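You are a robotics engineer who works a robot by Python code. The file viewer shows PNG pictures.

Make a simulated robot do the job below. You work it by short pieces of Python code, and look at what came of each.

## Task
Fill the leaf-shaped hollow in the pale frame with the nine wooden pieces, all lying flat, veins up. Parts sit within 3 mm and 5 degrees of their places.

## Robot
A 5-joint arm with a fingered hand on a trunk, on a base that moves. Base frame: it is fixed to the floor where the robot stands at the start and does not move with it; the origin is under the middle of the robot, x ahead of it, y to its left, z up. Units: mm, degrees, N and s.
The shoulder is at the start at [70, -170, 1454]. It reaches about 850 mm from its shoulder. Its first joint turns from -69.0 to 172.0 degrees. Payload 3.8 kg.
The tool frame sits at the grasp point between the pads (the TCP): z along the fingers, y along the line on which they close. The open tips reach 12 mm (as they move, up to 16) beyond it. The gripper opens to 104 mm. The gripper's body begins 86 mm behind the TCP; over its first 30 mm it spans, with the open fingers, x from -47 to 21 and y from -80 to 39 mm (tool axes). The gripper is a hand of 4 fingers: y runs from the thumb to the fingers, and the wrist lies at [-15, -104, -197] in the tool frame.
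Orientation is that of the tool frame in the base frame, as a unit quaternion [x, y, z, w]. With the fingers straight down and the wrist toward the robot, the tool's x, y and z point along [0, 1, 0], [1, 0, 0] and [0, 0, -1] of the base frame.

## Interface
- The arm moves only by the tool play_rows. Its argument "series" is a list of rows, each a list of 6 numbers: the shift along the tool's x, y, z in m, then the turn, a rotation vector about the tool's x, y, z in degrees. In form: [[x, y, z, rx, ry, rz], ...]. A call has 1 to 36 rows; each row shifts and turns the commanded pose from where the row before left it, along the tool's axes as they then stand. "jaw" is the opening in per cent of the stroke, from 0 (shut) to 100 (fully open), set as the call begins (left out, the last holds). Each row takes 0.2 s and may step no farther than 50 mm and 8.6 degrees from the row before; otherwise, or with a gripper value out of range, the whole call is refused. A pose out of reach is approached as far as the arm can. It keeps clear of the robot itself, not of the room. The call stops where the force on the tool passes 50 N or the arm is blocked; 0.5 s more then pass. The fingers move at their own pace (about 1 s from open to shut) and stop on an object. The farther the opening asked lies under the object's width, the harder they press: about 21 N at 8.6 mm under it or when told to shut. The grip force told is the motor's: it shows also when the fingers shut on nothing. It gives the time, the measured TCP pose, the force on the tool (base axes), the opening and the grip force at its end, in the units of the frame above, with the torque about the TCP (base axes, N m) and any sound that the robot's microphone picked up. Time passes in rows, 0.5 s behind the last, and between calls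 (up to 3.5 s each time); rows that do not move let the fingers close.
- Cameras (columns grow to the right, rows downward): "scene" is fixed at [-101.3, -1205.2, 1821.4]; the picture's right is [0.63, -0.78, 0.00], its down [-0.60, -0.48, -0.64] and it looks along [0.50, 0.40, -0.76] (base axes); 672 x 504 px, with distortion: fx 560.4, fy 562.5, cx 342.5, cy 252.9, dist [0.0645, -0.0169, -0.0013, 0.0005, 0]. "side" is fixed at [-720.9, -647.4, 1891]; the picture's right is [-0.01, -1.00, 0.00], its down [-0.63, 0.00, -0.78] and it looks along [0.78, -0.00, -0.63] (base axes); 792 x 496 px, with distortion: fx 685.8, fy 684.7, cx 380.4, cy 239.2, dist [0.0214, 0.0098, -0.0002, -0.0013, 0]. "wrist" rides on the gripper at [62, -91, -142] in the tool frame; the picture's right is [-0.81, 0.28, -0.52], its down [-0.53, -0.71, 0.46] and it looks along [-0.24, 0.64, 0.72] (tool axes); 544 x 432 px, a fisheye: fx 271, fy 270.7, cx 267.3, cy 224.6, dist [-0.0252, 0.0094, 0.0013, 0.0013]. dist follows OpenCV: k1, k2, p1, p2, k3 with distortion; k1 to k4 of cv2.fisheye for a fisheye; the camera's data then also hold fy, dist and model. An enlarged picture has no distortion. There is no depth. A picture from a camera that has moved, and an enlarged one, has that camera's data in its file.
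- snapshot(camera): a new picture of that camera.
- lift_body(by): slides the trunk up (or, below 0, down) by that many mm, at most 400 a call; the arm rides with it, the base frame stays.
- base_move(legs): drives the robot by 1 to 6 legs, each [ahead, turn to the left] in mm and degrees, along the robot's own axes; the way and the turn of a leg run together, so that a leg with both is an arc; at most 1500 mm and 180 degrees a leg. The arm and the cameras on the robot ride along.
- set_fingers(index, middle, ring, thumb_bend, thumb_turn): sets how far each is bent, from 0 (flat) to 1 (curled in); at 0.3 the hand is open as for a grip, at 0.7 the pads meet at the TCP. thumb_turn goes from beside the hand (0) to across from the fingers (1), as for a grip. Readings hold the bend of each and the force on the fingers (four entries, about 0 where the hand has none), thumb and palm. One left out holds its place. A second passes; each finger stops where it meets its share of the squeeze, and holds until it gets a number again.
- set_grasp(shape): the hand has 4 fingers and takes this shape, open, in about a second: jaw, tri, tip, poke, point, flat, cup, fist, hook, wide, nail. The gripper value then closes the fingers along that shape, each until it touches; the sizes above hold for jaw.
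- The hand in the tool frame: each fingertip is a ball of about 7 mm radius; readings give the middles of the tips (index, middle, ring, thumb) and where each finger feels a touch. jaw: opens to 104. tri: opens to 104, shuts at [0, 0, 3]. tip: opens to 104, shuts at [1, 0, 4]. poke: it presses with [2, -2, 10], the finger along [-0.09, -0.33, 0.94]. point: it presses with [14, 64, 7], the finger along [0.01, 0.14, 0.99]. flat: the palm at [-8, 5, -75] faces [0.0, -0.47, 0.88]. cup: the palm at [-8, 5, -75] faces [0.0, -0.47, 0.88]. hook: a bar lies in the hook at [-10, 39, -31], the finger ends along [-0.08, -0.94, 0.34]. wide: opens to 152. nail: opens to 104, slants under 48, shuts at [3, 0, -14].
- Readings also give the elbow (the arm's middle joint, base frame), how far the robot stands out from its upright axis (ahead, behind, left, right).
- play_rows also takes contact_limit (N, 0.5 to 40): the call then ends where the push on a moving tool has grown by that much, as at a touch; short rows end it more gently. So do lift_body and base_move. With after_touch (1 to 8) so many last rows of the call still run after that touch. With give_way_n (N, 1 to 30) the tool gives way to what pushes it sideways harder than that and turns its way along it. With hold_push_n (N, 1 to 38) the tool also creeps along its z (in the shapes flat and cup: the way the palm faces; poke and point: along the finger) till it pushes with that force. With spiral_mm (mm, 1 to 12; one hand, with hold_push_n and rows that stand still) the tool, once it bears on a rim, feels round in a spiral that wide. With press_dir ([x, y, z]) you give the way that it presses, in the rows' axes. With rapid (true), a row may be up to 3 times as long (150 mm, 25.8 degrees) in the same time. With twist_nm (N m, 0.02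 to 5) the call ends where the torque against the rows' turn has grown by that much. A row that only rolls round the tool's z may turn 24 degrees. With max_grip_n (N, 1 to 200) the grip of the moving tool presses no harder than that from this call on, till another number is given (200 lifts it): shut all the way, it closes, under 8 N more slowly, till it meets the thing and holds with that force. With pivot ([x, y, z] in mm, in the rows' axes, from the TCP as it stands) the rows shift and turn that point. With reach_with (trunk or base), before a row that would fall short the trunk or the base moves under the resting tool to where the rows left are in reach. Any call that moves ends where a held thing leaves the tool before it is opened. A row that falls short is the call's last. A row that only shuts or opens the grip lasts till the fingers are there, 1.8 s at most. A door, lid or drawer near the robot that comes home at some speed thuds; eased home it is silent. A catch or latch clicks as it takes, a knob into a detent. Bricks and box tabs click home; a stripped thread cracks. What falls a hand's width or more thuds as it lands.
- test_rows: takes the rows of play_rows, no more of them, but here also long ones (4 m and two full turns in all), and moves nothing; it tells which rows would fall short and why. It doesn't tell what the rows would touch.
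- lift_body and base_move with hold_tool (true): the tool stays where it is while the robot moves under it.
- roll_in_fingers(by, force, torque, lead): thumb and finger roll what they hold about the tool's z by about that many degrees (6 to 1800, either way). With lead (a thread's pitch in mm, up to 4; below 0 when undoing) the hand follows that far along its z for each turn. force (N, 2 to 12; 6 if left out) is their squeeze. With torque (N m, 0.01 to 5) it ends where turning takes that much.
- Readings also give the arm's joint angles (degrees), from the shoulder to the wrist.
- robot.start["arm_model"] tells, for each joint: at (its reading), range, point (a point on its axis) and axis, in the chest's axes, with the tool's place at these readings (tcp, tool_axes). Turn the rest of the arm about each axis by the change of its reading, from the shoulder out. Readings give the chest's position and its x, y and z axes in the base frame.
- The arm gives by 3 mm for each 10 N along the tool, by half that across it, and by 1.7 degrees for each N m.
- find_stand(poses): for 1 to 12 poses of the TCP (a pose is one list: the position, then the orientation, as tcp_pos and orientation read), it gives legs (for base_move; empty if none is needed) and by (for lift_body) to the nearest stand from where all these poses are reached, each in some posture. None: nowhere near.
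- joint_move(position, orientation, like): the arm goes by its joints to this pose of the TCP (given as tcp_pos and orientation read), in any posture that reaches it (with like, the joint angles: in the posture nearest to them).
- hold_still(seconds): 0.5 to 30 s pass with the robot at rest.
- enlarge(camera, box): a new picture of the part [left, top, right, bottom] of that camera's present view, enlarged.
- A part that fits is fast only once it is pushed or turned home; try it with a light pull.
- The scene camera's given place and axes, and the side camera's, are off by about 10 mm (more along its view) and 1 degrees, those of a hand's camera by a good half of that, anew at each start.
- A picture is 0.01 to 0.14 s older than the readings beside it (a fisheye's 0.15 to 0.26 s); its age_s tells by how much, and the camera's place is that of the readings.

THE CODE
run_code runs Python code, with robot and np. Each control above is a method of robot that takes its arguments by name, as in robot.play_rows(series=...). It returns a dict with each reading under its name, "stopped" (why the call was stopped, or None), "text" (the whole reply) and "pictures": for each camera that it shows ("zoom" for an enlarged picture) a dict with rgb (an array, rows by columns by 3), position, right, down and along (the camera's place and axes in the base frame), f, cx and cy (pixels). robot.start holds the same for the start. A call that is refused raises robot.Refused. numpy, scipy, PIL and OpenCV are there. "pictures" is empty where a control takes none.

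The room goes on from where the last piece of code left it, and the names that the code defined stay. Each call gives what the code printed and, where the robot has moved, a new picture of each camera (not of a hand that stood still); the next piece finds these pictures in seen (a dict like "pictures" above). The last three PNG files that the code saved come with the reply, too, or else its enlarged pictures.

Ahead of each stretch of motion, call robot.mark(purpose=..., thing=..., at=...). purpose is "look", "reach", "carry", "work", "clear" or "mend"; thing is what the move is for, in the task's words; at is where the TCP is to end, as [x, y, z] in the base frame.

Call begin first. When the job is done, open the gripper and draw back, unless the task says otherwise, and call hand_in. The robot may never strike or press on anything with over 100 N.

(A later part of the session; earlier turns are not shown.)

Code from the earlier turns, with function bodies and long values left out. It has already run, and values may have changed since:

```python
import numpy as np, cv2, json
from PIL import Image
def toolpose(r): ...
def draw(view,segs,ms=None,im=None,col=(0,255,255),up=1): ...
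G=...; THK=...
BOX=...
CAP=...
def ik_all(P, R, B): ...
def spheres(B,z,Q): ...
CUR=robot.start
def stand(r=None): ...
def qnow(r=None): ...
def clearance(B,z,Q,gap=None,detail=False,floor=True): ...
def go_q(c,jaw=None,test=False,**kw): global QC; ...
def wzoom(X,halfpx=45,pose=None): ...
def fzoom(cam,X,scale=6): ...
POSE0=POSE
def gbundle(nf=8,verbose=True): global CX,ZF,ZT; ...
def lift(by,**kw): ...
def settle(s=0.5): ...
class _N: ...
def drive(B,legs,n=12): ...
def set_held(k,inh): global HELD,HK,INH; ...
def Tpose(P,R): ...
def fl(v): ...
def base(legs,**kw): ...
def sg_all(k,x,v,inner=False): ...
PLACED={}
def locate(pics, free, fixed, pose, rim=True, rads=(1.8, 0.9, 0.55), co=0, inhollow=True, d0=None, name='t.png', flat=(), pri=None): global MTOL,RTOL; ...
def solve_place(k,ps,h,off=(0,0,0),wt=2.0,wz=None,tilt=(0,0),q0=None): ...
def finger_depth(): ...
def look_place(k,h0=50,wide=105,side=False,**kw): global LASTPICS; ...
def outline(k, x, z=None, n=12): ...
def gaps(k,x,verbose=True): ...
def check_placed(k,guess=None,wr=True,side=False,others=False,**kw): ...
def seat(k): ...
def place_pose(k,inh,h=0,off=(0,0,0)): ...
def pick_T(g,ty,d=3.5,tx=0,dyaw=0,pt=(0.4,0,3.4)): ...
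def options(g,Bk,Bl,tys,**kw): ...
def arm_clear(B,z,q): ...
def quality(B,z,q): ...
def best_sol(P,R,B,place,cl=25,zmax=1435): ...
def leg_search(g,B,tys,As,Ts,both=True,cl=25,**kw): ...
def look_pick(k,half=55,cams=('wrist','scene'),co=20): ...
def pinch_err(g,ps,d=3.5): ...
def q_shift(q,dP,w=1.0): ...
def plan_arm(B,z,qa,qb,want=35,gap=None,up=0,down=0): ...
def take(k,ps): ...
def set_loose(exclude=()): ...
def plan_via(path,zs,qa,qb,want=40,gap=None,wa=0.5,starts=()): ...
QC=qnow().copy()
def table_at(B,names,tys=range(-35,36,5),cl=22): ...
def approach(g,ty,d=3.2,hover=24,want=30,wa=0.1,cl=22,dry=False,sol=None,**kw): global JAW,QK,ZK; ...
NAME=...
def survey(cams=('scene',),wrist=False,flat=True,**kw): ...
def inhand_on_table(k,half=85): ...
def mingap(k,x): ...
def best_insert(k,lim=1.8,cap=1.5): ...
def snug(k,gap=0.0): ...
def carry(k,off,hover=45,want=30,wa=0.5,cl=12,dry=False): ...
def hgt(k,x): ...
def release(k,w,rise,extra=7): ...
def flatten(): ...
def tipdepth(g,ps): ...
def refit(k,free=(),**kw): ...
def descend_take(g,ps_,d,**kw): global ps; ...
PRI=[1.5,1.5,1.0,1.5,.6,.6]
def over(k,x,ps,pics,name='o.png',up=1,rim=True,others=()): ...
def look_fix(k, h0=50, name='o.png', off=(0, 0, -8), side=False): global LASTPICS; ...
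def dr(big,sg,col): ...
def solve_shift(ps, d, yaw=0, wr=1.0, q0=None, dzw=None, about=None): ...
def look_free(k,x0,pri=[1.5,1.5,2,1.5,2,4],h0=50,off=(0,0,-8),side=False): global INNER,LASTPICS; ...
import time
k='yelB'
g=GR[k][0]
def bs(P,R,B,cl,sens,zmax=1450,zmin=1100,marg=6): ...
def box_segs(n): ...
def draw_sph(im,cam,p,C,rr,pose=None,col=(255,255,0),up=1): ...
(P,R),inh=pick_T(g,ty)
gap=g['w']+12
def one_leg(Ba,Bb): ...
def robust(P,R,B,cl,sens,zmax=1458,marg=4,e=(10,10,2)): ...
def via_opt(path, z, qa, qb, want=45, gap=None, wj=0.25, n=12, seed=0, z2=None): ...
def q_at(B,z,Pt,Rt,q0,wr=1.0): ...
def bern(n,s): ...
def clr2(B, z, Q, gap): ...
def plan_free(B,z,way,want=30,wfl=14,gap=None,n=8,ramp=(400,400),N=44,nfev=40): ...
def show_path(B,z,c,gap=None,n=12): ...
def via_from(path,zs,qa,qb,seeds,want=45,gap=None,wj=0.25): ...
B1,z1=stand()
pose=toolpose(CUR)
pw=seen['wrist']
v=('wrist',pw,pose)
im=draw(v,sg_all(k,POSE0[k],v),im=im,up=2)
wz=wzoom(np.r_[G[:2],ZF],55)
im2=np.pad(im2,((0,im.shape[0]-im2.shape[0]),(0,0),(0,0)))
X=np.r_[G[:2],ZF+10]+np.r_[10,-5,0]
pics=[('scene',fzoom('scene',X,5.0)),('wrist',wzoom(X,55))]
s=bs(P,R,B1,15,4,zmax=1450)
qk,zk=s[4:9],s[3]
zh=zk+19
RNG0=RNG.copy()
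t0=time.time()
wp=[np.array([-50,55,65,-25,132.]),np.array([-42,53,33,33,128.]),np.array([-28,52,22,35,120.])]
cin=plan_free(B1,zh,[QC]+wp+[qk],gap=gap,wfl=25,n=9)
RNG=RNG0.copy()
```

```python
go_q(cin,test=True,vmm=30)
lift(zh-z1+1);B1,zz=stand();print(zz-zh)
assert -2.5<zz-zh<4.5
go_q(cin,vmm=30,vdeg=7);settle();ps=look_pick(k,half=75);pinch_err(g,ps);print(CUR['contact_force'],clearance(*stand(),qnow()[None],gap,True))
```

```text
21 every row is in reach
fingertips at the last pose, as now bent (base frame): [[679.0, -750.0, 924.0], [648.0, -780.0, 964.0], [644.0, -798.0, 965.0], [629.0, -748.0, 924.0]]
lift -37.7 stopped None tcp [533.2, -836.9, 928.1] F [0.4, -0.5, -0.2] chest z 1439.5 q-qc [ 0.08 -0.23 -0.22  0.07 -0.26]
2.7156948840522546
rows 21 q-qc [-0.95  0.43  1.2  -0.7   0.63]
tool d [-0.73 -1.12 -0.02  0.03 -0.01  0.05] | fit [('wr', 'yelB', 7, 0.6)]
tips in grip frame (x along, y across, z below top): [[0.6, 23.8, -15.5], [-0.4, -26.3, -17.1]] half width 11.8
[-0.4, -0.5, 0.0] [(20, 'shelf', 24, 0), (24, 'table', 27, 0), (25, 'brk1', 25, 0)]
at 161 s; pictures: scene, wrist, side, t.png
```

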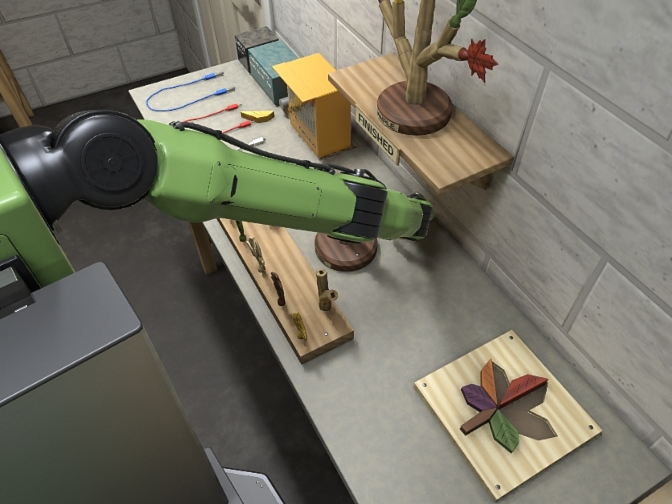

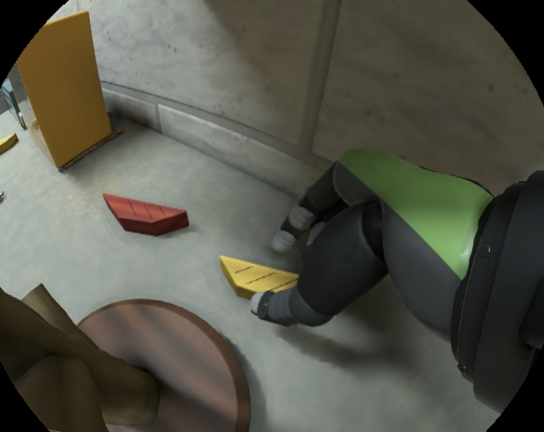

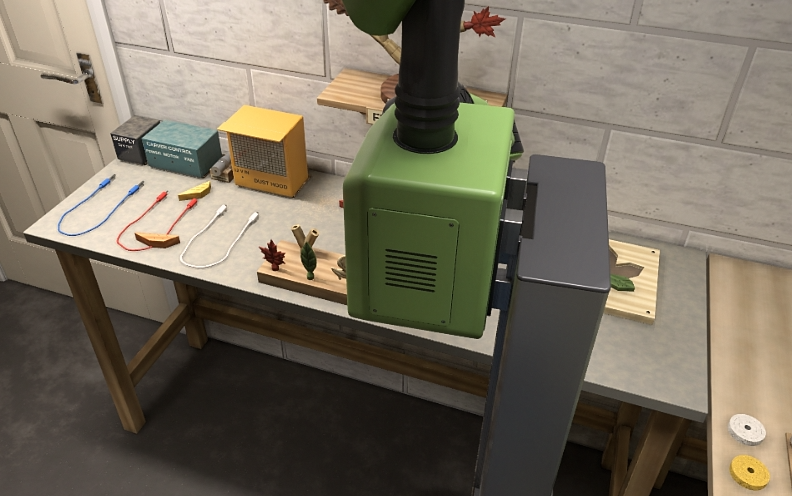

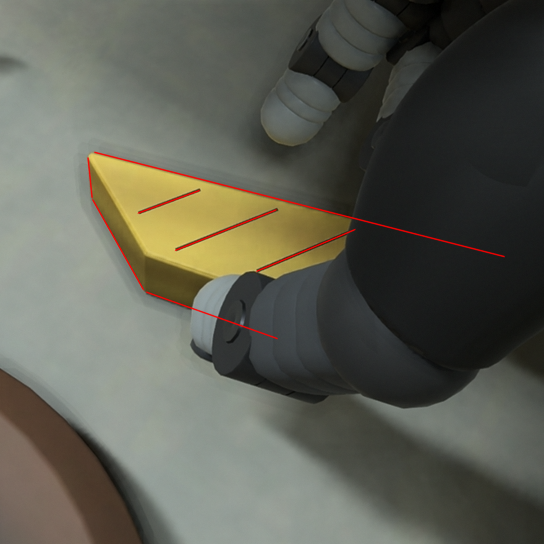

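```python
descend_take(g,ps,3.4);print(CUR['contact_force'],CUR['finger_gap'])
```

```text
lift -19.7 stopped None tcp [653.3, -750.5, 869.8] F [0.3, 0.3, -0.2] chest z 1418.0 q-qc [-0.05 -0.07  0.1  -0.2  -0.07]
tool d [ 0.23 -0.42  0.62  0.08 -0.02  0.01] | fit [('wr', 'yelB', 7, 0.6)]
tips in grip frame (x along, y across, z below top): [[-0.0, 23.8, 4.5], [-1.0, -26.3, 3.0]] half width 11.8
{'stopped': None, 'contact_force': [0.3, -0.2, 0.3], 'finger_gap': 17.5, 'grasp_force': 8.1, 'fingertips': [[1.3, 14.4, 3.5], [-7.8, -4.1, -52.5], [-24.9, -6.0, -60.4], [0.4, -19.6, 3.4]], 'finger forces': [7.2, 0.0, 0.0, 0.1, 7.3, 0.0]}
[[-0.8, 11.0, 3.6], None, None, [0.0, -13.5, 3.1]]
tool d [ 0.04 -0.    0.37  0.09  0.03 -0.  ] | fit [('wr', 'yelB', 7, 0.6), ('wr', 'yelB', 6, 0.7)]
   yelB pose [ 654.65 -750.59  870.9   166.07   -0.     -0.  ] sd [0.62 0.6  0.05 0.18 0.03 0.03]
in-hand [ 0.68  1.06 -0.22] change [-0.21 -2.54  0.31] [ 0.51 -0.1  -1.03]
fingers in piece frame [[-12.7, -4.8, -3.0], [20.6, 2.5, -3.3]]
[0.6, 0.1, -1.2] 17.5
at 164 s; pictures: scene, wrist, side, t.png, h.png
```

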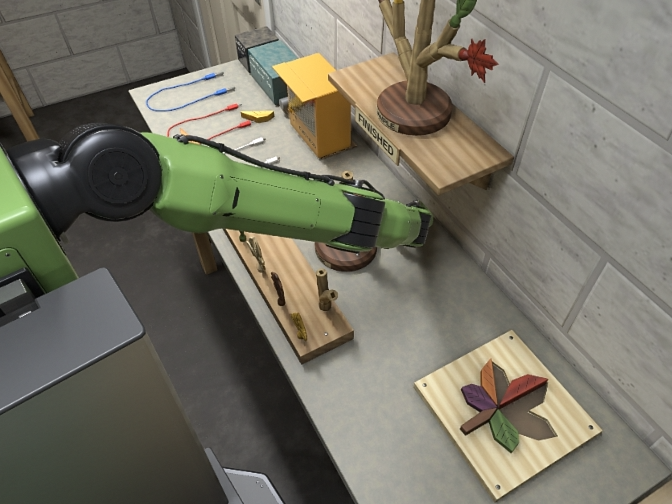

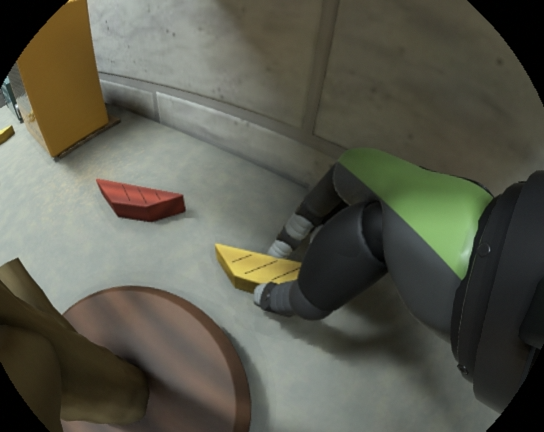

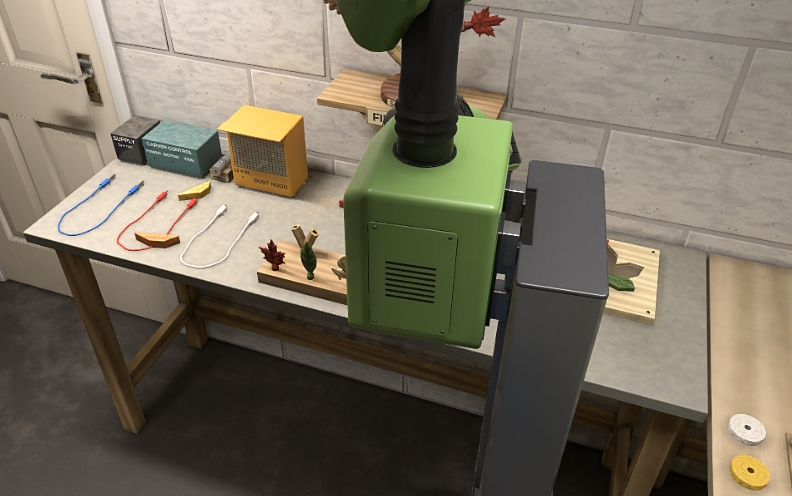

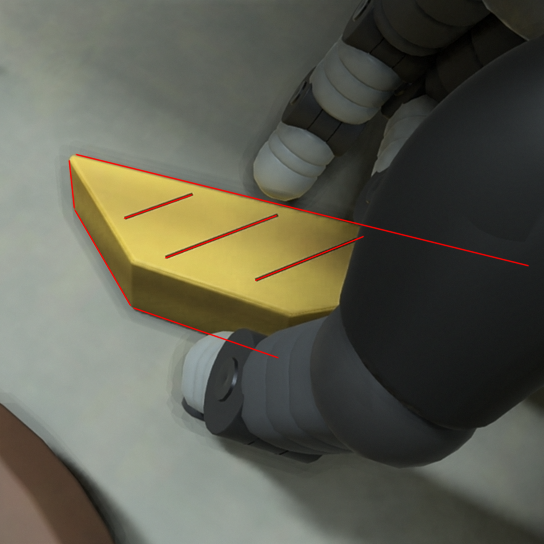

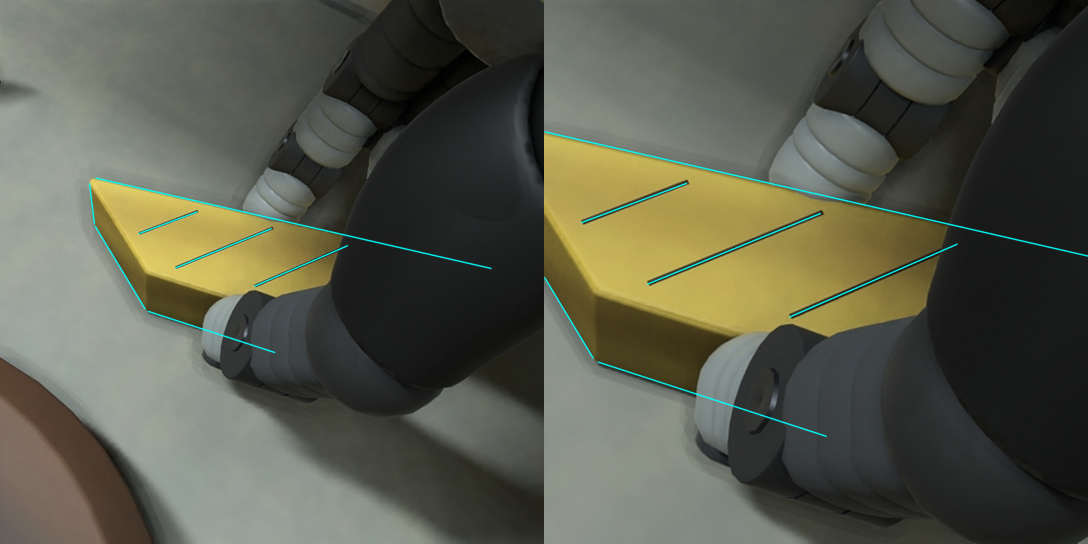

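```python
set_loose();B1,z1=stand();Pl,Rl=Tpose(*place_pose(k,INH,2));gp=CUR['finger_gap']
for t in (-62,-63.5,-65,-66.5):
    print(t,[(a_,robust(Pl,Rl,drive(B1,[(a_,t)],1)[-1],3,3.0,zmax=1455)) for a_ in (140,155,170,185,200)])
```

```text
-62 [(140, (8, (1374, 1446))), (155, (6, (1390, 1428))), (170, (5, (1404, 1436))), (185, (5, (1414, 1443))), (200, (4, (1421, 1450)))]
-63.5 [(140, (8, (1349, 1440))), (155, (8, (1370, 1447))), (170, (7, (1387, 1428))), (185, (6, (1401, 1436))), (200, (5, (1413, 1442)))]
-65 [(140, (7, (1335, 1430))), (155, (8, (1343, 1439))), (170, (8, (1365, 1447))), (185, (9, (1384, 1455))), (200, (7, (1399, 1436)))]
-66.5 [(140, (6, (1349, 1416))), (155, (8, (1328, 1428))), (170, (9, (1337, 1438))), (185, (9, (1360, 1447))), (200, (9, (1380, 1454)))]
at 164 s; pictures: none, as the robot has not moved
```

```python
legs=[(180,-66)];path=drive(B1,legs,16);B2=path[-1];s2=bs(Pl,Rl,B2,3,3,zmax=1455);print(s2);zc=z1+16
t0=time.time();qe=np.array([-33,49,14,62,120.])
qv=via_from(path,zc,qe,s2[4:9],[np.array([0,45,15,0,130.]),np.array([-10,48,15,55,120.]),np.array([10,40,50,-40,140.]),np.array([-30,50,80,-60,140.])],want=50,gap=gp);print(time.time()-t0)
for q in (qe,np.array([-20,48,14,55,120.]),np.array([0,48,14,20,130.])): print(q,spheres(path[0],zc,q)[2][0],spheres(path[-1],zc,q)[2][0],clearance(path,zc,np.tile(q,(len(path),1)),gp,True))
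```

```text
[ 258.74 -585.35   31.8  1414.02   18.66   38.59   40.98  -93.4   165.25    6.75    1.54   10.76    6.15]
1613 [ -9.37  48.88   8.    63.27 116.09] tcp start [ 802.   -402.86  940.25] end [  816.59 -1010.98   940.25] [(6, 'trunk', 10, 0), (7, 'tr', 10, 0), (10, 'tl', 32, 0)]
2176 [-17.92  49.88  30.89   8.11 103.01] tcp start [ 878.47 -438.48  854.49] end [  815.16 -1095.32   854.49] [(-25, 'table', 31, 0), (-20, 'tr', 0, 0), (-16, 'p_redB', 29, 11)]
7.0917065143585205
[-33.  49.  14.  62. 120.] [ 811.46 -579.29  906.09] [  659.27 -1091.38   906.09] [(-15, 'p_redB', 30, 9), (-10, 'p_orgB', 30, 7), (-9, 'p_green', 30, 11)]
[-20.  48.  14.  55. 120.] [ 809.17 -473.08  897.5 ] [  755.36 -1046.08   897.5 ] [(-25, 'p_redB', 30, 11), (-9, 'frame', 30, 8), (-8, 'p_orgB', 33, 10)]
[  0.  48.  14.  20. 130.] [ 881.09 -350.34  895.72] [  896.75 -1061.87   895.72] [(-63, 'wall', 31, 9), (-12, 'frame', 30, 13), (-12, 'tr', 25, 0)]
at 164 s; pictures: none, as the robot has not moved
```

```python
Rc=Tpose(*toolpose(CUR))[1];seeds=[q_at(B1,zc,np.array(p_),Rc,np.array(q_,float)) for p_,q_ in (([790,-680,965.],[-40,50,15,70,125]),([800,-660,965.],[-55,60,80,-50,135]),([760,-640,965.],[-47,55,91,-84,126]))]
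for q in seeds: print(q,spheres(path[0],zc,q)[2][0],spheres(path[-1],zc,q)[2][0],clearance(path,zc,np.tile(q,(len(path),1)),gp,True))
t0=time.time();qv=via_from(path,zc,qe,s2[4:9],seeds,want=45,gap=gp,wj=0.15);print(time.time()-t0)
```

```text
[-42.13  48.65   5.    81.11 126.82] [ 795.72 -681.42  960.59] [  559.56 -1118.54   960.59] [(39, 'p_stem', 30, 7), (42, 'p_orgB', 30, 6), (42, 'p_purple', 30, 6)]
[-63.    58.7   99.67 -87.5  152.82] [ 799.35 -651.56  953.98] [  588.32 -1109.71   953.98] [(32, 'p_stem', 32, 9), (34, 'p_orgB', 31, 8), (35, 'p_redB', 31, 8)]
[-63.    58.8  107.4  -91.01 151.79] [ 758.05 -631.62  955.74] [  589.73 -1063.87   955.74] [(33, 'p_stem', 31, 10), (38, 'b1', 4, 0), (38, 'b2', 9, 0)]
691 [-60.    63.91  97.84 -81.07 166.  ] tcp start [ 817.53 -572.37  961.46] end [  668.05 -1094.11   961.46] [(45, 'b1', 3, 0), (45, 'p_redB', 32, 10), (45, 'tr', 9, 0)]
691 [-60.    63.91  97.84 -81.07 166.  ] tcp start [ 817.53 -572.37  961.46] end [  668.05 -1094.11   961.46] [(45, 'b1', 3, 0), (45, 'p_redB', 32, 10), (45, 'tr', 9, 0)]
8.72724437713623
at 164 s; pictures: none, as the robot has not moved
```

```python
RNG=RNG0.copy();RNG[2,0]=10;t0=time.time()
wp=[np.array([-30,52,25,34,139.]),np.array([-51,56,40,22,148.]),np.array([-61,60,62,-20,150.])]
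cout=plan_free(B1,zc,[QC]+wp+[qv],gap=gp,wfl=14,n=9);show_path(B1,zc,cout,gp,16);print(time.time()-t0)
RNG=RNG0.copy();go_q(cout,test=True,vmm=30)
print([clearance(B1,zz,QC[None],gp,True) for zz in (z1+8,zc,zc+3)])
```

```text
free path: len 325 [('shelf', 21, 0), ('brk1', 24, 3), ('wall', 28, 50), ('tb', 29, 13), ('trunk', 30, 0)] floor 14
    [ 883. -462.  886.] [-30.  55.  38.  12. 127.] shelf 21 floor 13
    [ 879. -462.  893.] [-24.  52.  25.  28. 126.] brk1 25 floor 14
    [ 867. -480.  896.] [-24.  51.  20.  38. 127.] shelf 28 floor 14
    [ 858. -505.  897.] [-27.  51.  20.  42. 130.] shelf 28 floor 14
    [ 854. -532.  897.] [-34.  52.  25.  41. 135.] shelf 29 floor 14
    [ 855. -558.  896.] [-41.  54.  31.  36. 141.] shelf 30 floor 14
    [ 861. -583.  894.] [-48.  55.  38.  28. 148.] shelf 31 floor 16
    [ 871. -604.  893.] [-54.  57.  44.  19. 155.] brk1 29 floor 17
    [ 882. -621.  893.] [-58.  59.  50.   9. 161.] brk1 29 floor 14
    [ 891. -630.  894.] [-61.  60.  55.  -2. 165.] shelf 28 floor 14
    [ 896. -631.  895.] [-62.  60.  61. -14. 167.] shelf 29 floor 14
    [ 892. -624.  897.] [-62.  61.  67. -27. 168.] wall 38 floor 16
    [ 879. -611.  901.] [-61.  61.  74. -40. 167.] wall 55 floor 21
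    [ 859. -595.  912.] [-60.  61.  82. -54. 166.] tr 35 floor 33
    [ 837. -581.  933.] [-59.  62.  90. -68. 165.] trunk 38 floor 52
    [ 818. -572.  961.] [-60.  64.  98. -81. 166.] b1 45 floor 81
17.221733331680298
21 every row is in reach
fingertips at the last pose, as now bent (base frame): [[566.0, -837.0, 948.0], [520.0, -829.0, 992.0], [506.0, -842.0, 993.0], [542.0, -817.0, 935.0]]
[[(5, 'table', 31, 0), (26, 'tr', 0, 0), (28, 'shelf', 24, 0)], [(13, 'table', 31, 0), (21, 'shelf', 24, 0), (25, 'brk1', 25, 0)], [(16, 'table', 31, 0), (19, 'shelf', 24, 0), (23, 'brk1', 25, 0)]]
at 164 s; pictures: scene, wrist, side
```

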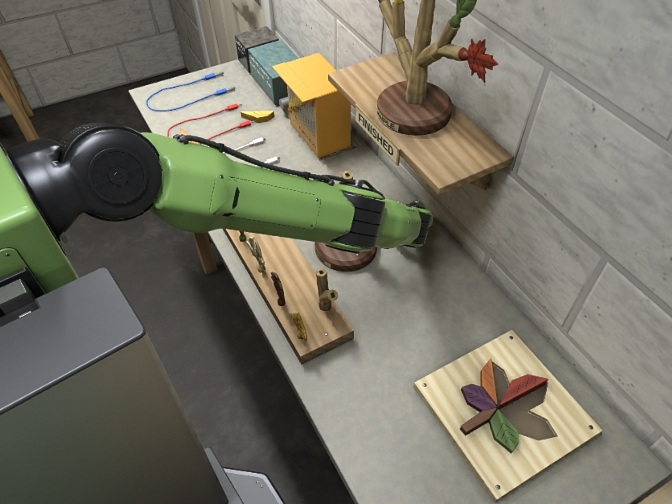

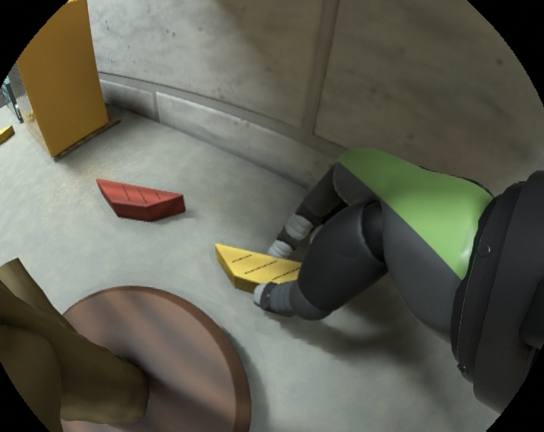

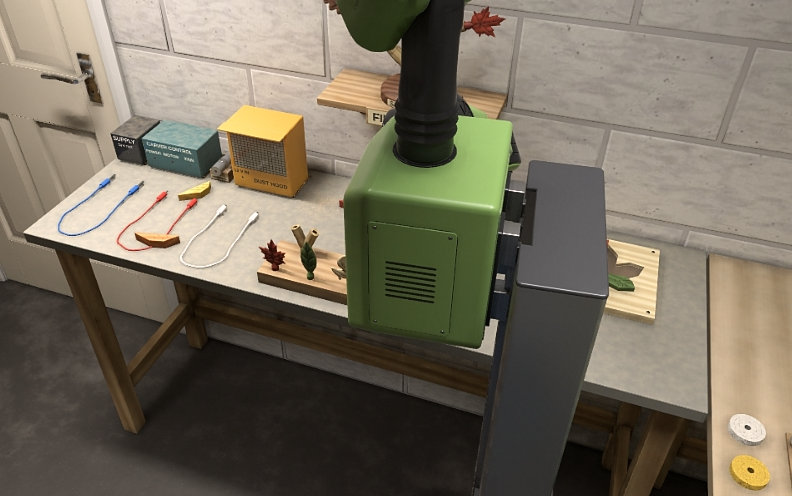

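```python
robot.mark(purpose='carry',thing=NAME[k],at=fl(place_pose(k,INH,2)[0]))
lift(17);zz=stand()[1];print(zz-zc);assert -2<zz-zc<4.5
r=go_q(cout,vmm=30,vdeg=7);print(r['finger_gap'],r['contact_force'],r['stopped']);assert r['finger_gap']>14 and not r['stopped']
base(legs);settle();B2,z2=stand();print(ik_all(Pl,Rl,B2))
```

```text
lift 17 stopped None tcp [654.1, -750.9, 885.7] F [1.0, 0.0, -0.4] chest z 1433.1 q-qc [-0.65  0.23  0.7  -0.4   0.53]
-0.900000000000091
rows 21 q-qc [-0.1   0.09  0.16 -0.03 -0.1 ]
17.4 [0.0, -1.0, -0.2] None
base: stopped None stand [ 256.98 -585.07   31.2 ] 1435.4 gap 17.4 clock 173.4 q-qc [-0.   -0.01  0.06 -0.03 -0.2 ]
[[ 256.83 -585.24   31.21 1403.77   18.52   38.86   43.73  -95.69  164.68    7.32    1.64   11.64    6.15]]
at 174 s; pictures: scene, wrist, side
```

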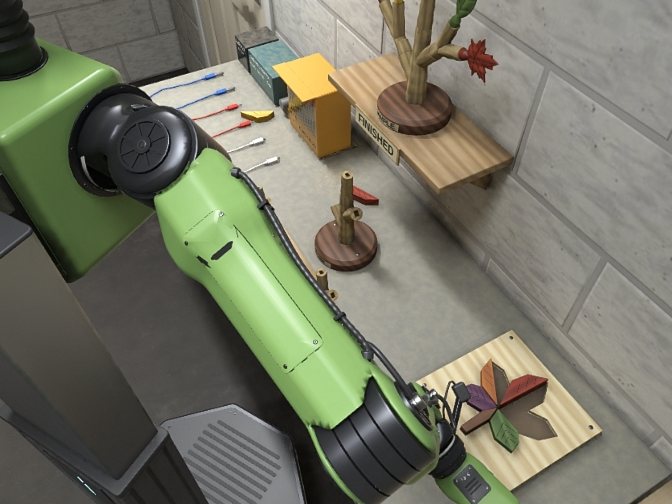

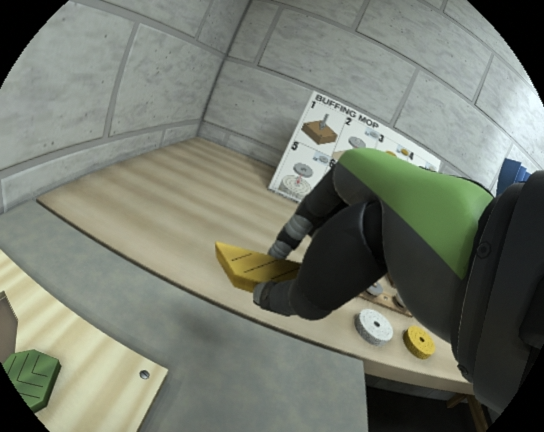

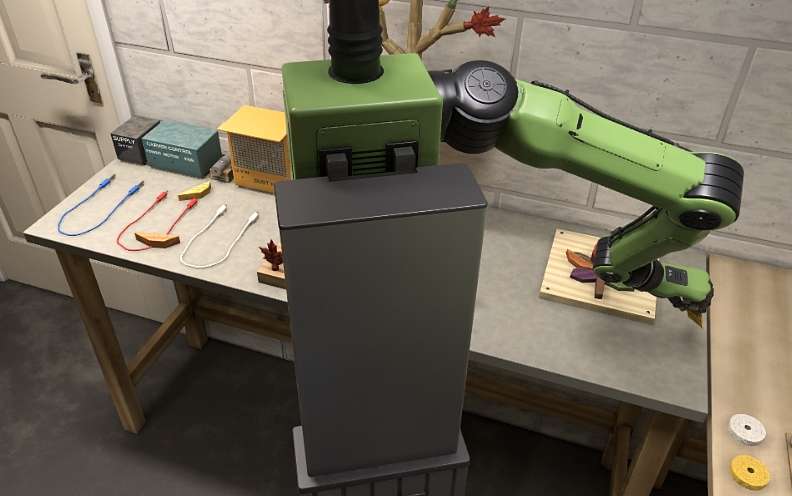

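```python
off=best_insert(k);print('snug',snug(k,0.25))
s2=bs(*Tpose(*place_pose(k,INH,0,off)),B2,0,3,zmax=1455);print(s2,'hover',z2-s2[3])
c=plan_free(B2,z2,[QC,(QC+s2[4:9])/2+[0,3,5,0,0],s2[4:9]],gap=gp,wfl=30,n=6);show_path(B2,z2,c,gp,10)
```

```text
insert at [-0.85  0.1  -0.05]  gaps yelB {'frame': [1.45, 1.48], 'notch': [3.04, 1.47], 'green': 3.45}
snug [ 0.43 -0.08]
[ 256.83 -585.24   31.21 1403.11   18.47   38.79   43.53  -95.49  164.79    7.21    1.63   11.56    4.25] hover 32.28738491070908
free path: len 232 [('p_redB', 7, 79), ('p_green', 13, 79), ('p_orgB', 13, 79), ('p_stem', 13, 79), ('p_purple', 17, 79)] floor 30
    [  661. -1098.   963.] [-60.  64.  98. -81. 166.] bench 89 floor 78
    [  685. -1088.   957.] [-51.  60.  95. -84. 166.] bench 90 floor 71
    [  708. -1077.   951.] [-41.  56.  91. -87. 165.] p_green 88 floor 61
    [  730. -1066.   946.] [-32.  52.  86. -90. 164.] p_green 72 floor 52
    [  751. -1053.   941.] [-23.  49.  81. -93. 164.] p_green 54 floor 47
    [  772. -1038.   938.] [-14.  47.  75. -96. 164.] p_green 40 floor 44
    [  793. -1023.   936.] [ -5.  45.  68. -98. 163.] p_green 32 floor 42
    [  813. -1006.   933.] [  4.  43.  60. -99. 163.] p_green 27 floor 40
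    [ 830. -988.  928.] [ 12.  41.  52. -98. 164.] p_green 23 floor 36
    [ 841. -970.  915.] [ 18.  39.  44. -95. 165.] p_redB 7 floor 24
at 174 s; pictures: none, as the robot has not moved
```

```python
go_q(c);settle();ps,x=look_place(k,55,pri=PRI,co=14,side=True);gaps(k,x);print(finger_depth())
```

```text
rows 12 q-qc [ 0.13 -0.09 -0.33  0.29 -0.39]
tool d [-1.34  1.01 -1.28 -0.2   0.16 -0.01] | fit [('wr', 'yelB', 6, 1.1), ('wr', 'rim', 3, 1.0), ('wr', 'green', 2, 0.4), ('wr', 'redB', 1, 0.5), ('wr', 'yelB', 7, 1.3), ('wr', 'rim', 5, 2.6), ('wr', 'purple', 8, 0.7), ('wr', 'green', 2, 0.2), ('wr', 'redB', 7, 1.7), ('wr', 'orgB', 7, 1.5), ('sc', 'yelB', 7, 0.9), ('si', 'yelB', 4, 1.1)]
   yelB vs slot [-2.19 -1.43 30.44  0.91 -0.15 -0.5 ] sd [0.06 0.05 0.06 0.06 0.1  0.24]
in-hand [0.86 1.68 0.01] change [0.18 0.62 0.23] [ 0.98  0.54 -0.23]
  gaps yelB {'frame': [0.61, 1.54], 'notch': [1.72, 3.14], 'green': 2.1}
[[-12.19  -4.25  -2.74]
 [ 18.95   2.27  -2.99]]
at 178 s; pictures: scene, wrist, side
```

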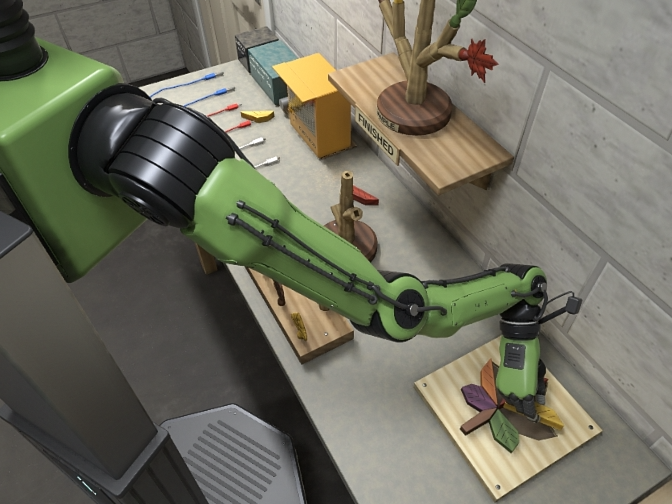

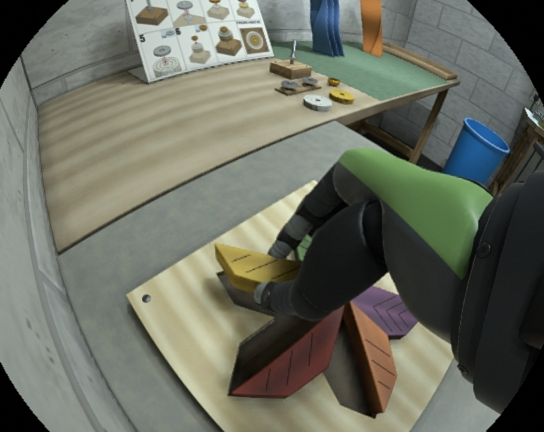

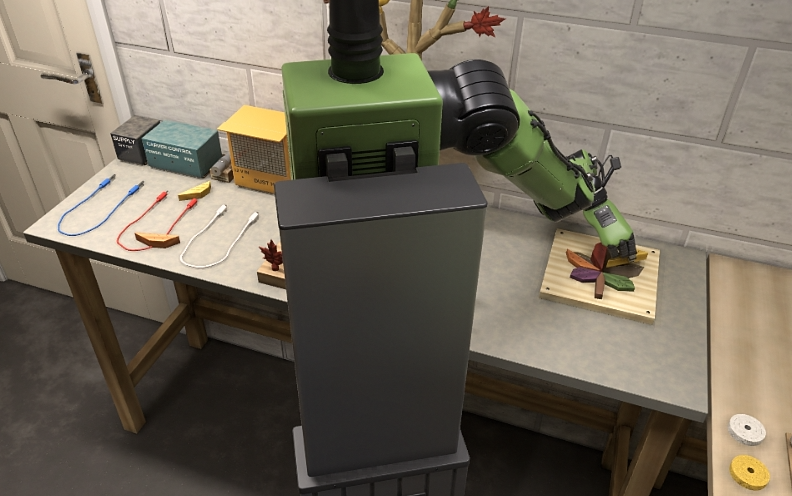

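```python
off=np.array([-1.3,0.2,0.0]);gaps(k,seat(k)+[*off[:2],0,0,0,0])
q,dz=solve_place(k,ps,11,off=off,wt=2)
go_q([QC,q],nmin=3);r=lift(dz,contact_limit=3);settle();ps,x=look_place(k,55,pri=PRI,side=True);gaps(k,x);print(CUR['contact_force'])
```

```text
gaps yelB {'frame': [1.88, 1.9], 'notch': [3.24, 1.9], 'green': 2.95}
place: dq [ 0.77  0.09 -0.13 -1.41 -0.04] dz -24.4 left [-0.    0.    0.    0.    0.01 -0.01] h after rows 35.4
rows 3 q-qc [ 0.16 -0.08 -0.5   0.3  -0.35]
lift -24.4 stopped None tcp [435.4, -1207.9, 894.2] F [-0.1, -0.7, -0.2] chest z 1413.0 q-qc [ 0.16 -0.08 -0.7   0.7  -0.35]
tool d [-2.25 -0.28  0.23 -0.18  0.18 -0.  ] | fit [('wr', 'yelB', 6, 1.0), ('wr', 'rim', 4, 0.7), ('wr', 'green', 1, 0.6), ('wr', 'redB', 1, 1.6), ('wr', 'yelB', 7, 2.0), ('wr', 'rim', 5, 2.5), ('wr', 'purple', 5, 0.8), ('wr', 'green', 1, 0.3), ('wr', 'redB', 8, 1.4), ('wr', 'orgB', 7, 1.5), ('sc', 'yelB', 7, 1.2), ('si', 'yelB', 6, 1.7)]
   yelB vs slot [-1.21 -0.65 11.82 -1.47  0.03 -0.87] sd [0.06 0.05 0.05 0.06 0.09 0.24]
in-hand [ 1.4   1.44 -0.13] change [ 0.53 -0.24 -0.14] [-0.06  0.11  1.53]
  gaps yelB {'frame': [0.68, 1.42], 'notch': [2.73, 1.61]}
[0.4, 1.0, -0.5]
at 181 s; pictures: scene, wrist, side
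```

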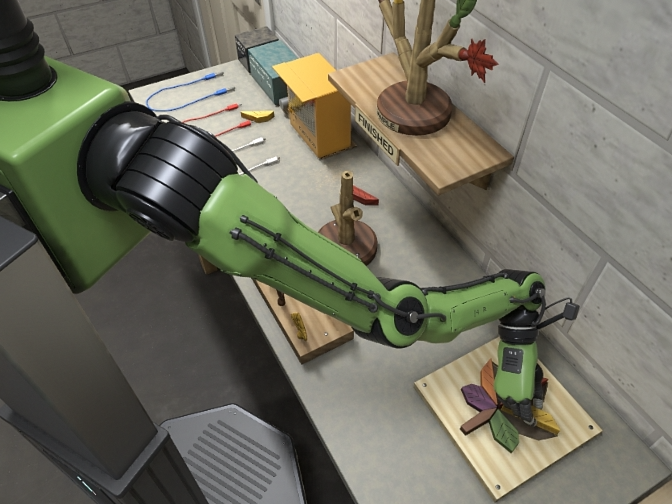

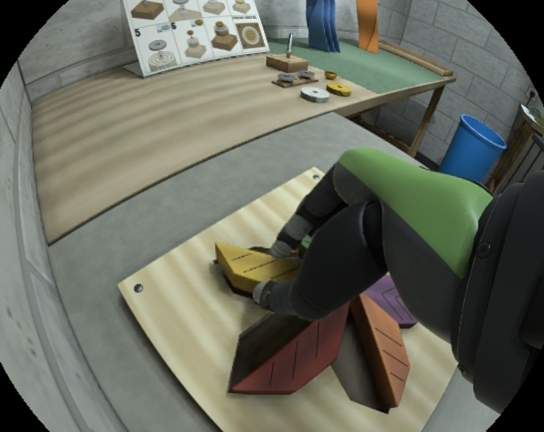

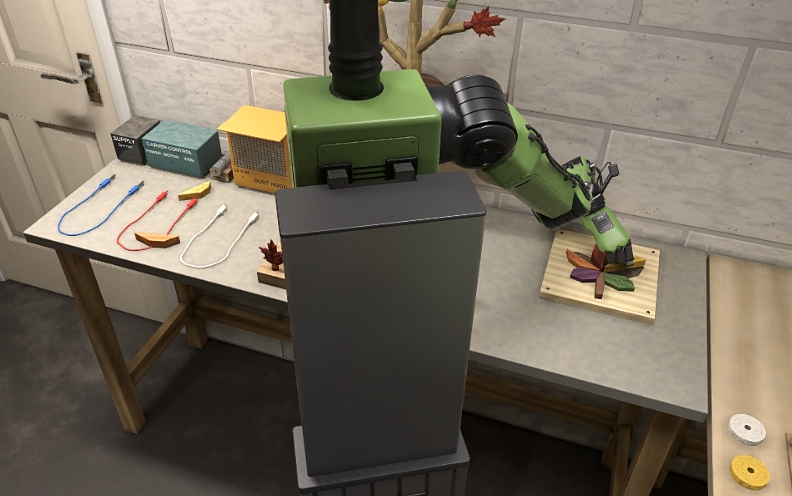

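```python
im=np.array(Image.open('t.png'));print(im.shape);Image.fromarray(np.vstack([np.pad(im[:,:1088],((0,0),(0,im.shape[1]-2176),(0,0))),im[:,1088:]])).save('t2.png')
print(CUR['fingertips'],CUR['finger_gap'],CUR['touch'])
```

```text
(544, 2288, 3)
[[1.3, 14.4, 3.5], [-8.2, -2.6, -58.3], [-25.1, -4.4, -65.7], [0.6, -17.4, 3.0]] 17.6 [[0.2, 11.2, 3.7], None, None, [-0.2, -13.2, 2.4]]
at 181 s; pictures: t2.png
```

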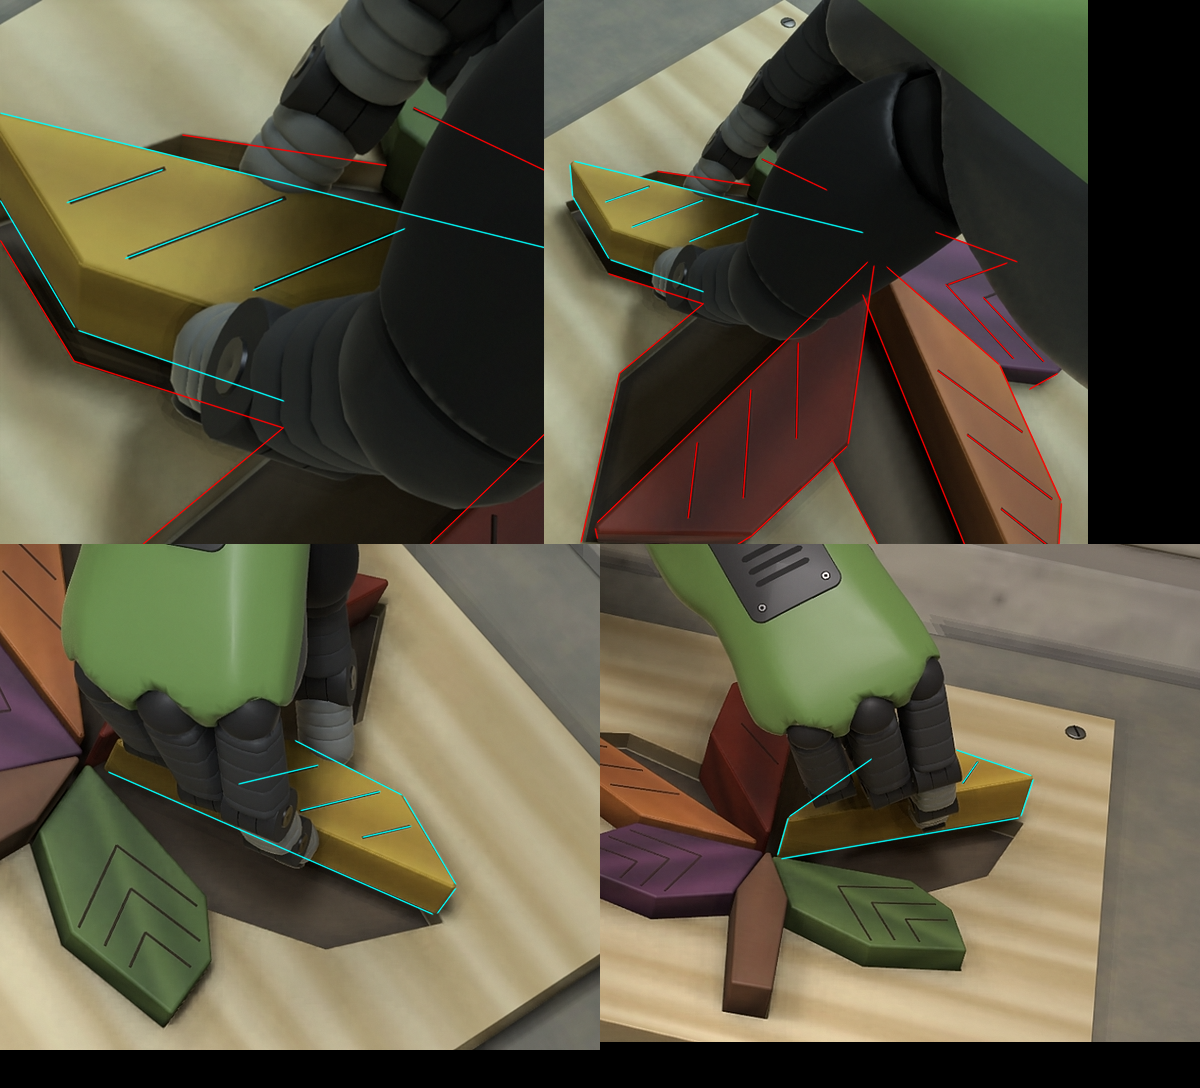

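```python
qa,_=solve_place(k,ps,8.5,off=(-1.3,0.3,0),wt=1.5,wz=5);qb,_=solve_place(k,ps,2.2,off=(-1.0,0.3,0),wt=1.5,wz=5)
r=go_q([QC,qa,qa,qb],nmin=6,contact_limit=2.5);settle();ps,x=look_place(k,55,pri=PRI,side=True,name=None);gaps(k,x);print(CUR['contact_force'],finger_depth())
```

```text
place: dq [-0.69 -0.13  0.61  0.56 -1.05] dz -0.0 left [-0.    0.    0.    0.    0.53 -0.6 ] h after rows 8.5
place: dq [-0.13 -0.45 -1.17  2.25 -0.99] dz -0.0 left [-0.    0.    0.    0.    0.9  -1.06] h after rows 2.2
rows 6 q-qc [ 0.49 -0.13 -1.24  0.85 -0.26]
tool d [-0.9   0.42 -1.29 -0.15  0.02  0.  ] | fit [('wr', 'yelB', 4, 1.2), ('wr', 'rim', 5, 0.8), ('wr', 'redB', 1, 0.9), ('wr', 'yelB', 5, 2.0), ('wr', 'rim', 7, 2.1), ('wr', 'purple', 2, 1.2), ('wr', 'redB', 8, 1.4), ('wr', 'orgB', 7, 1.3), ('sc', 'yelB', 7, 0.9), ('si', 'yelB', 5, 1.7)]
   yelB vs slot [-1.44  1.02  1.56 -0.2   0.74 -1.37] sd [0.06 0.05 0.06 0.07 0.11 0.27]
in-hand [ 1.32  1.53 -0.28] change [-0.08  0.09 -0.15] [0.1  0.26 0.03]
  gaps yelB {'frame': [1.65, 1.36], 'notch': [4.25, 1.36], 'green': 3.12, 'redB': 3.42}
[0.2, -0.5, 0.0] [[-12.34  -4.29  -3.05]
 [ 18.63   2.96  -3.71]]
at 183 s; pictures: scene, wrist, side, 405_zoom.png, 406_zoom.png, 407_zoom.png
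```

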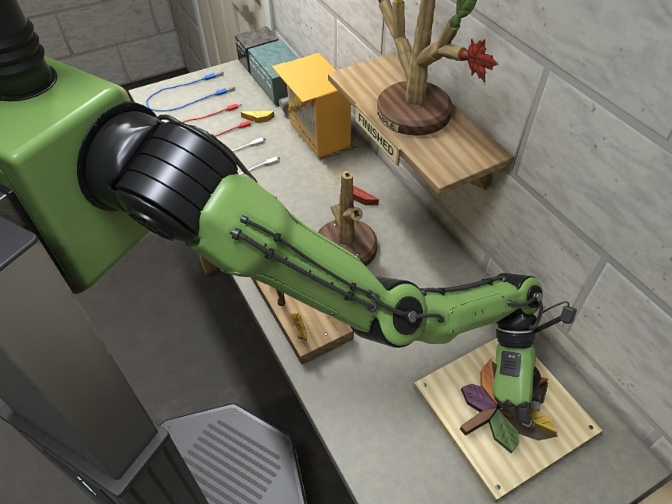

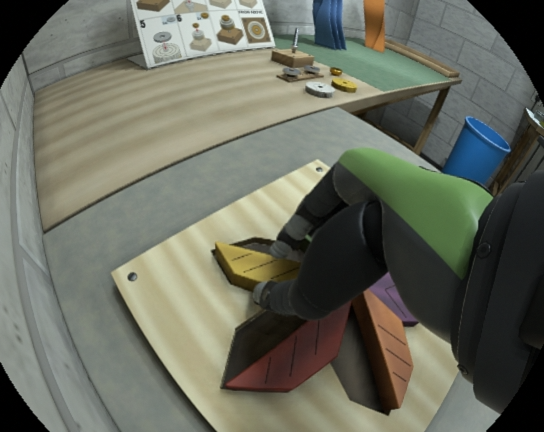

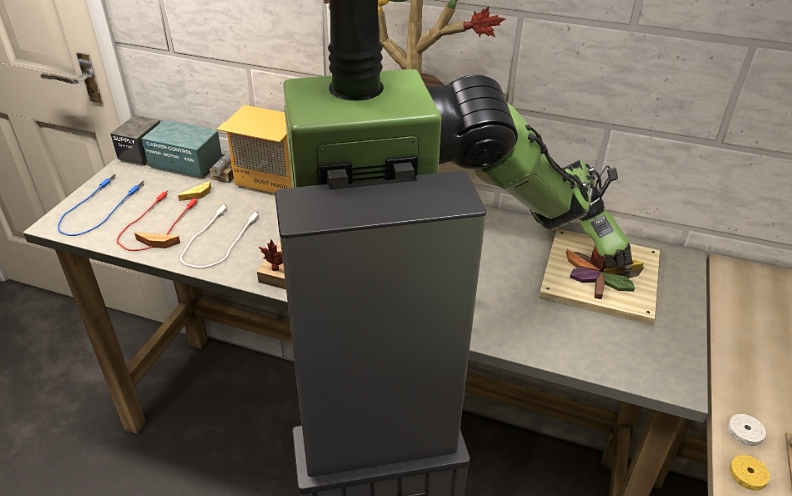

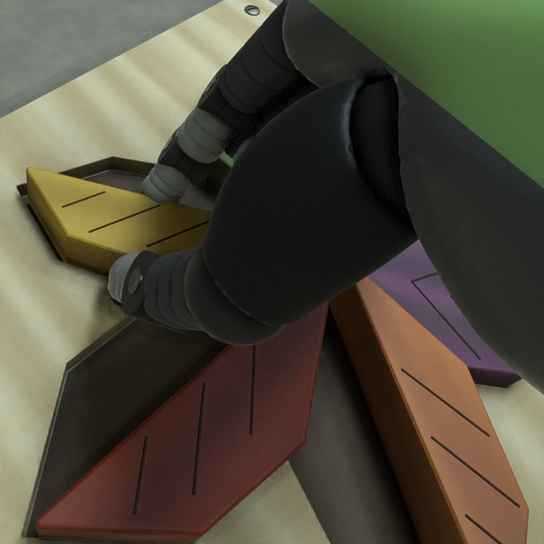

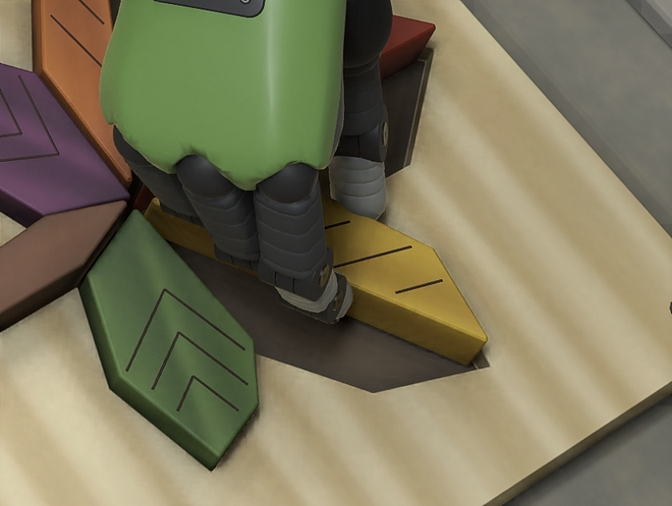

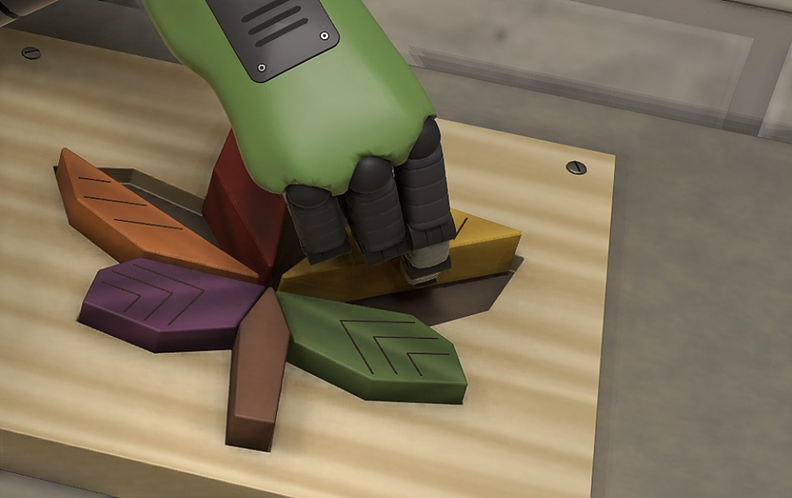

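```python
q1=solve_shift(ps,np.array([1.7,-1.5,0.0]),yaw=0.2,about=x[:3])
r=go_q([QC,q1],nmin=4,contact_limit=2.5);settle();ps,x=look_place(k,55,pri=PRI,side=True,name=None);gaps(k,x);print(CUR['contact_force'],finger_depth())
```

```text
shift dq [ 0.38  0.09 -0.6   0.57 -0.35] dz -0.0 err [-0.  0.  0.] tilt [ 0.17 -0.2 ]
rows 4 q-qc [ 0.51 -0.22 -1.33  0.78 -0.11]
tool d [-0.56 -0.43 -0.24  0.02 -0.01  0.02] | fit [('wr', 'yelB', 4, 1.4), ('wr', 'rim', 3, 0.4), ('wr', 'redB', 1, 1.1), ('wr', 'yelB', 5, 2.1), ('wr', 'rim', 5, 2.3), ('wr', 'purple', 2, 1.2), ('wr', 'redB', 7, 1.4), ('wr', 'orgB', 7, 1.3), ('sc', 'yelB', 7, 0.8), ('si', 'yelB', 5, 1.3)]
   yelB vs slot [-0.16  0.41  1.35  0.1   1.12 -1.59] sd [0.06 0.05 0.06 0.07 0.11 0.26]
in-hand [ 1.11  1.86 -0.32] change [-0.21  0.33 -0.05] [ 0.18 -0.17 -0.18]
  gaps yelB {'frame': [0.27, 0.08], 'notch': [3.82, 0.14], 'redB': 3.26}
[-0.7, 0.2, -0.4] [[-11.99  -4.39  -2.98]
 [ 19.     2.73  -3.68]]
at 185 s; pictures: scene, wrist, side, 412_zoom.png, 413_zoom.png, 414_zoom.png
```

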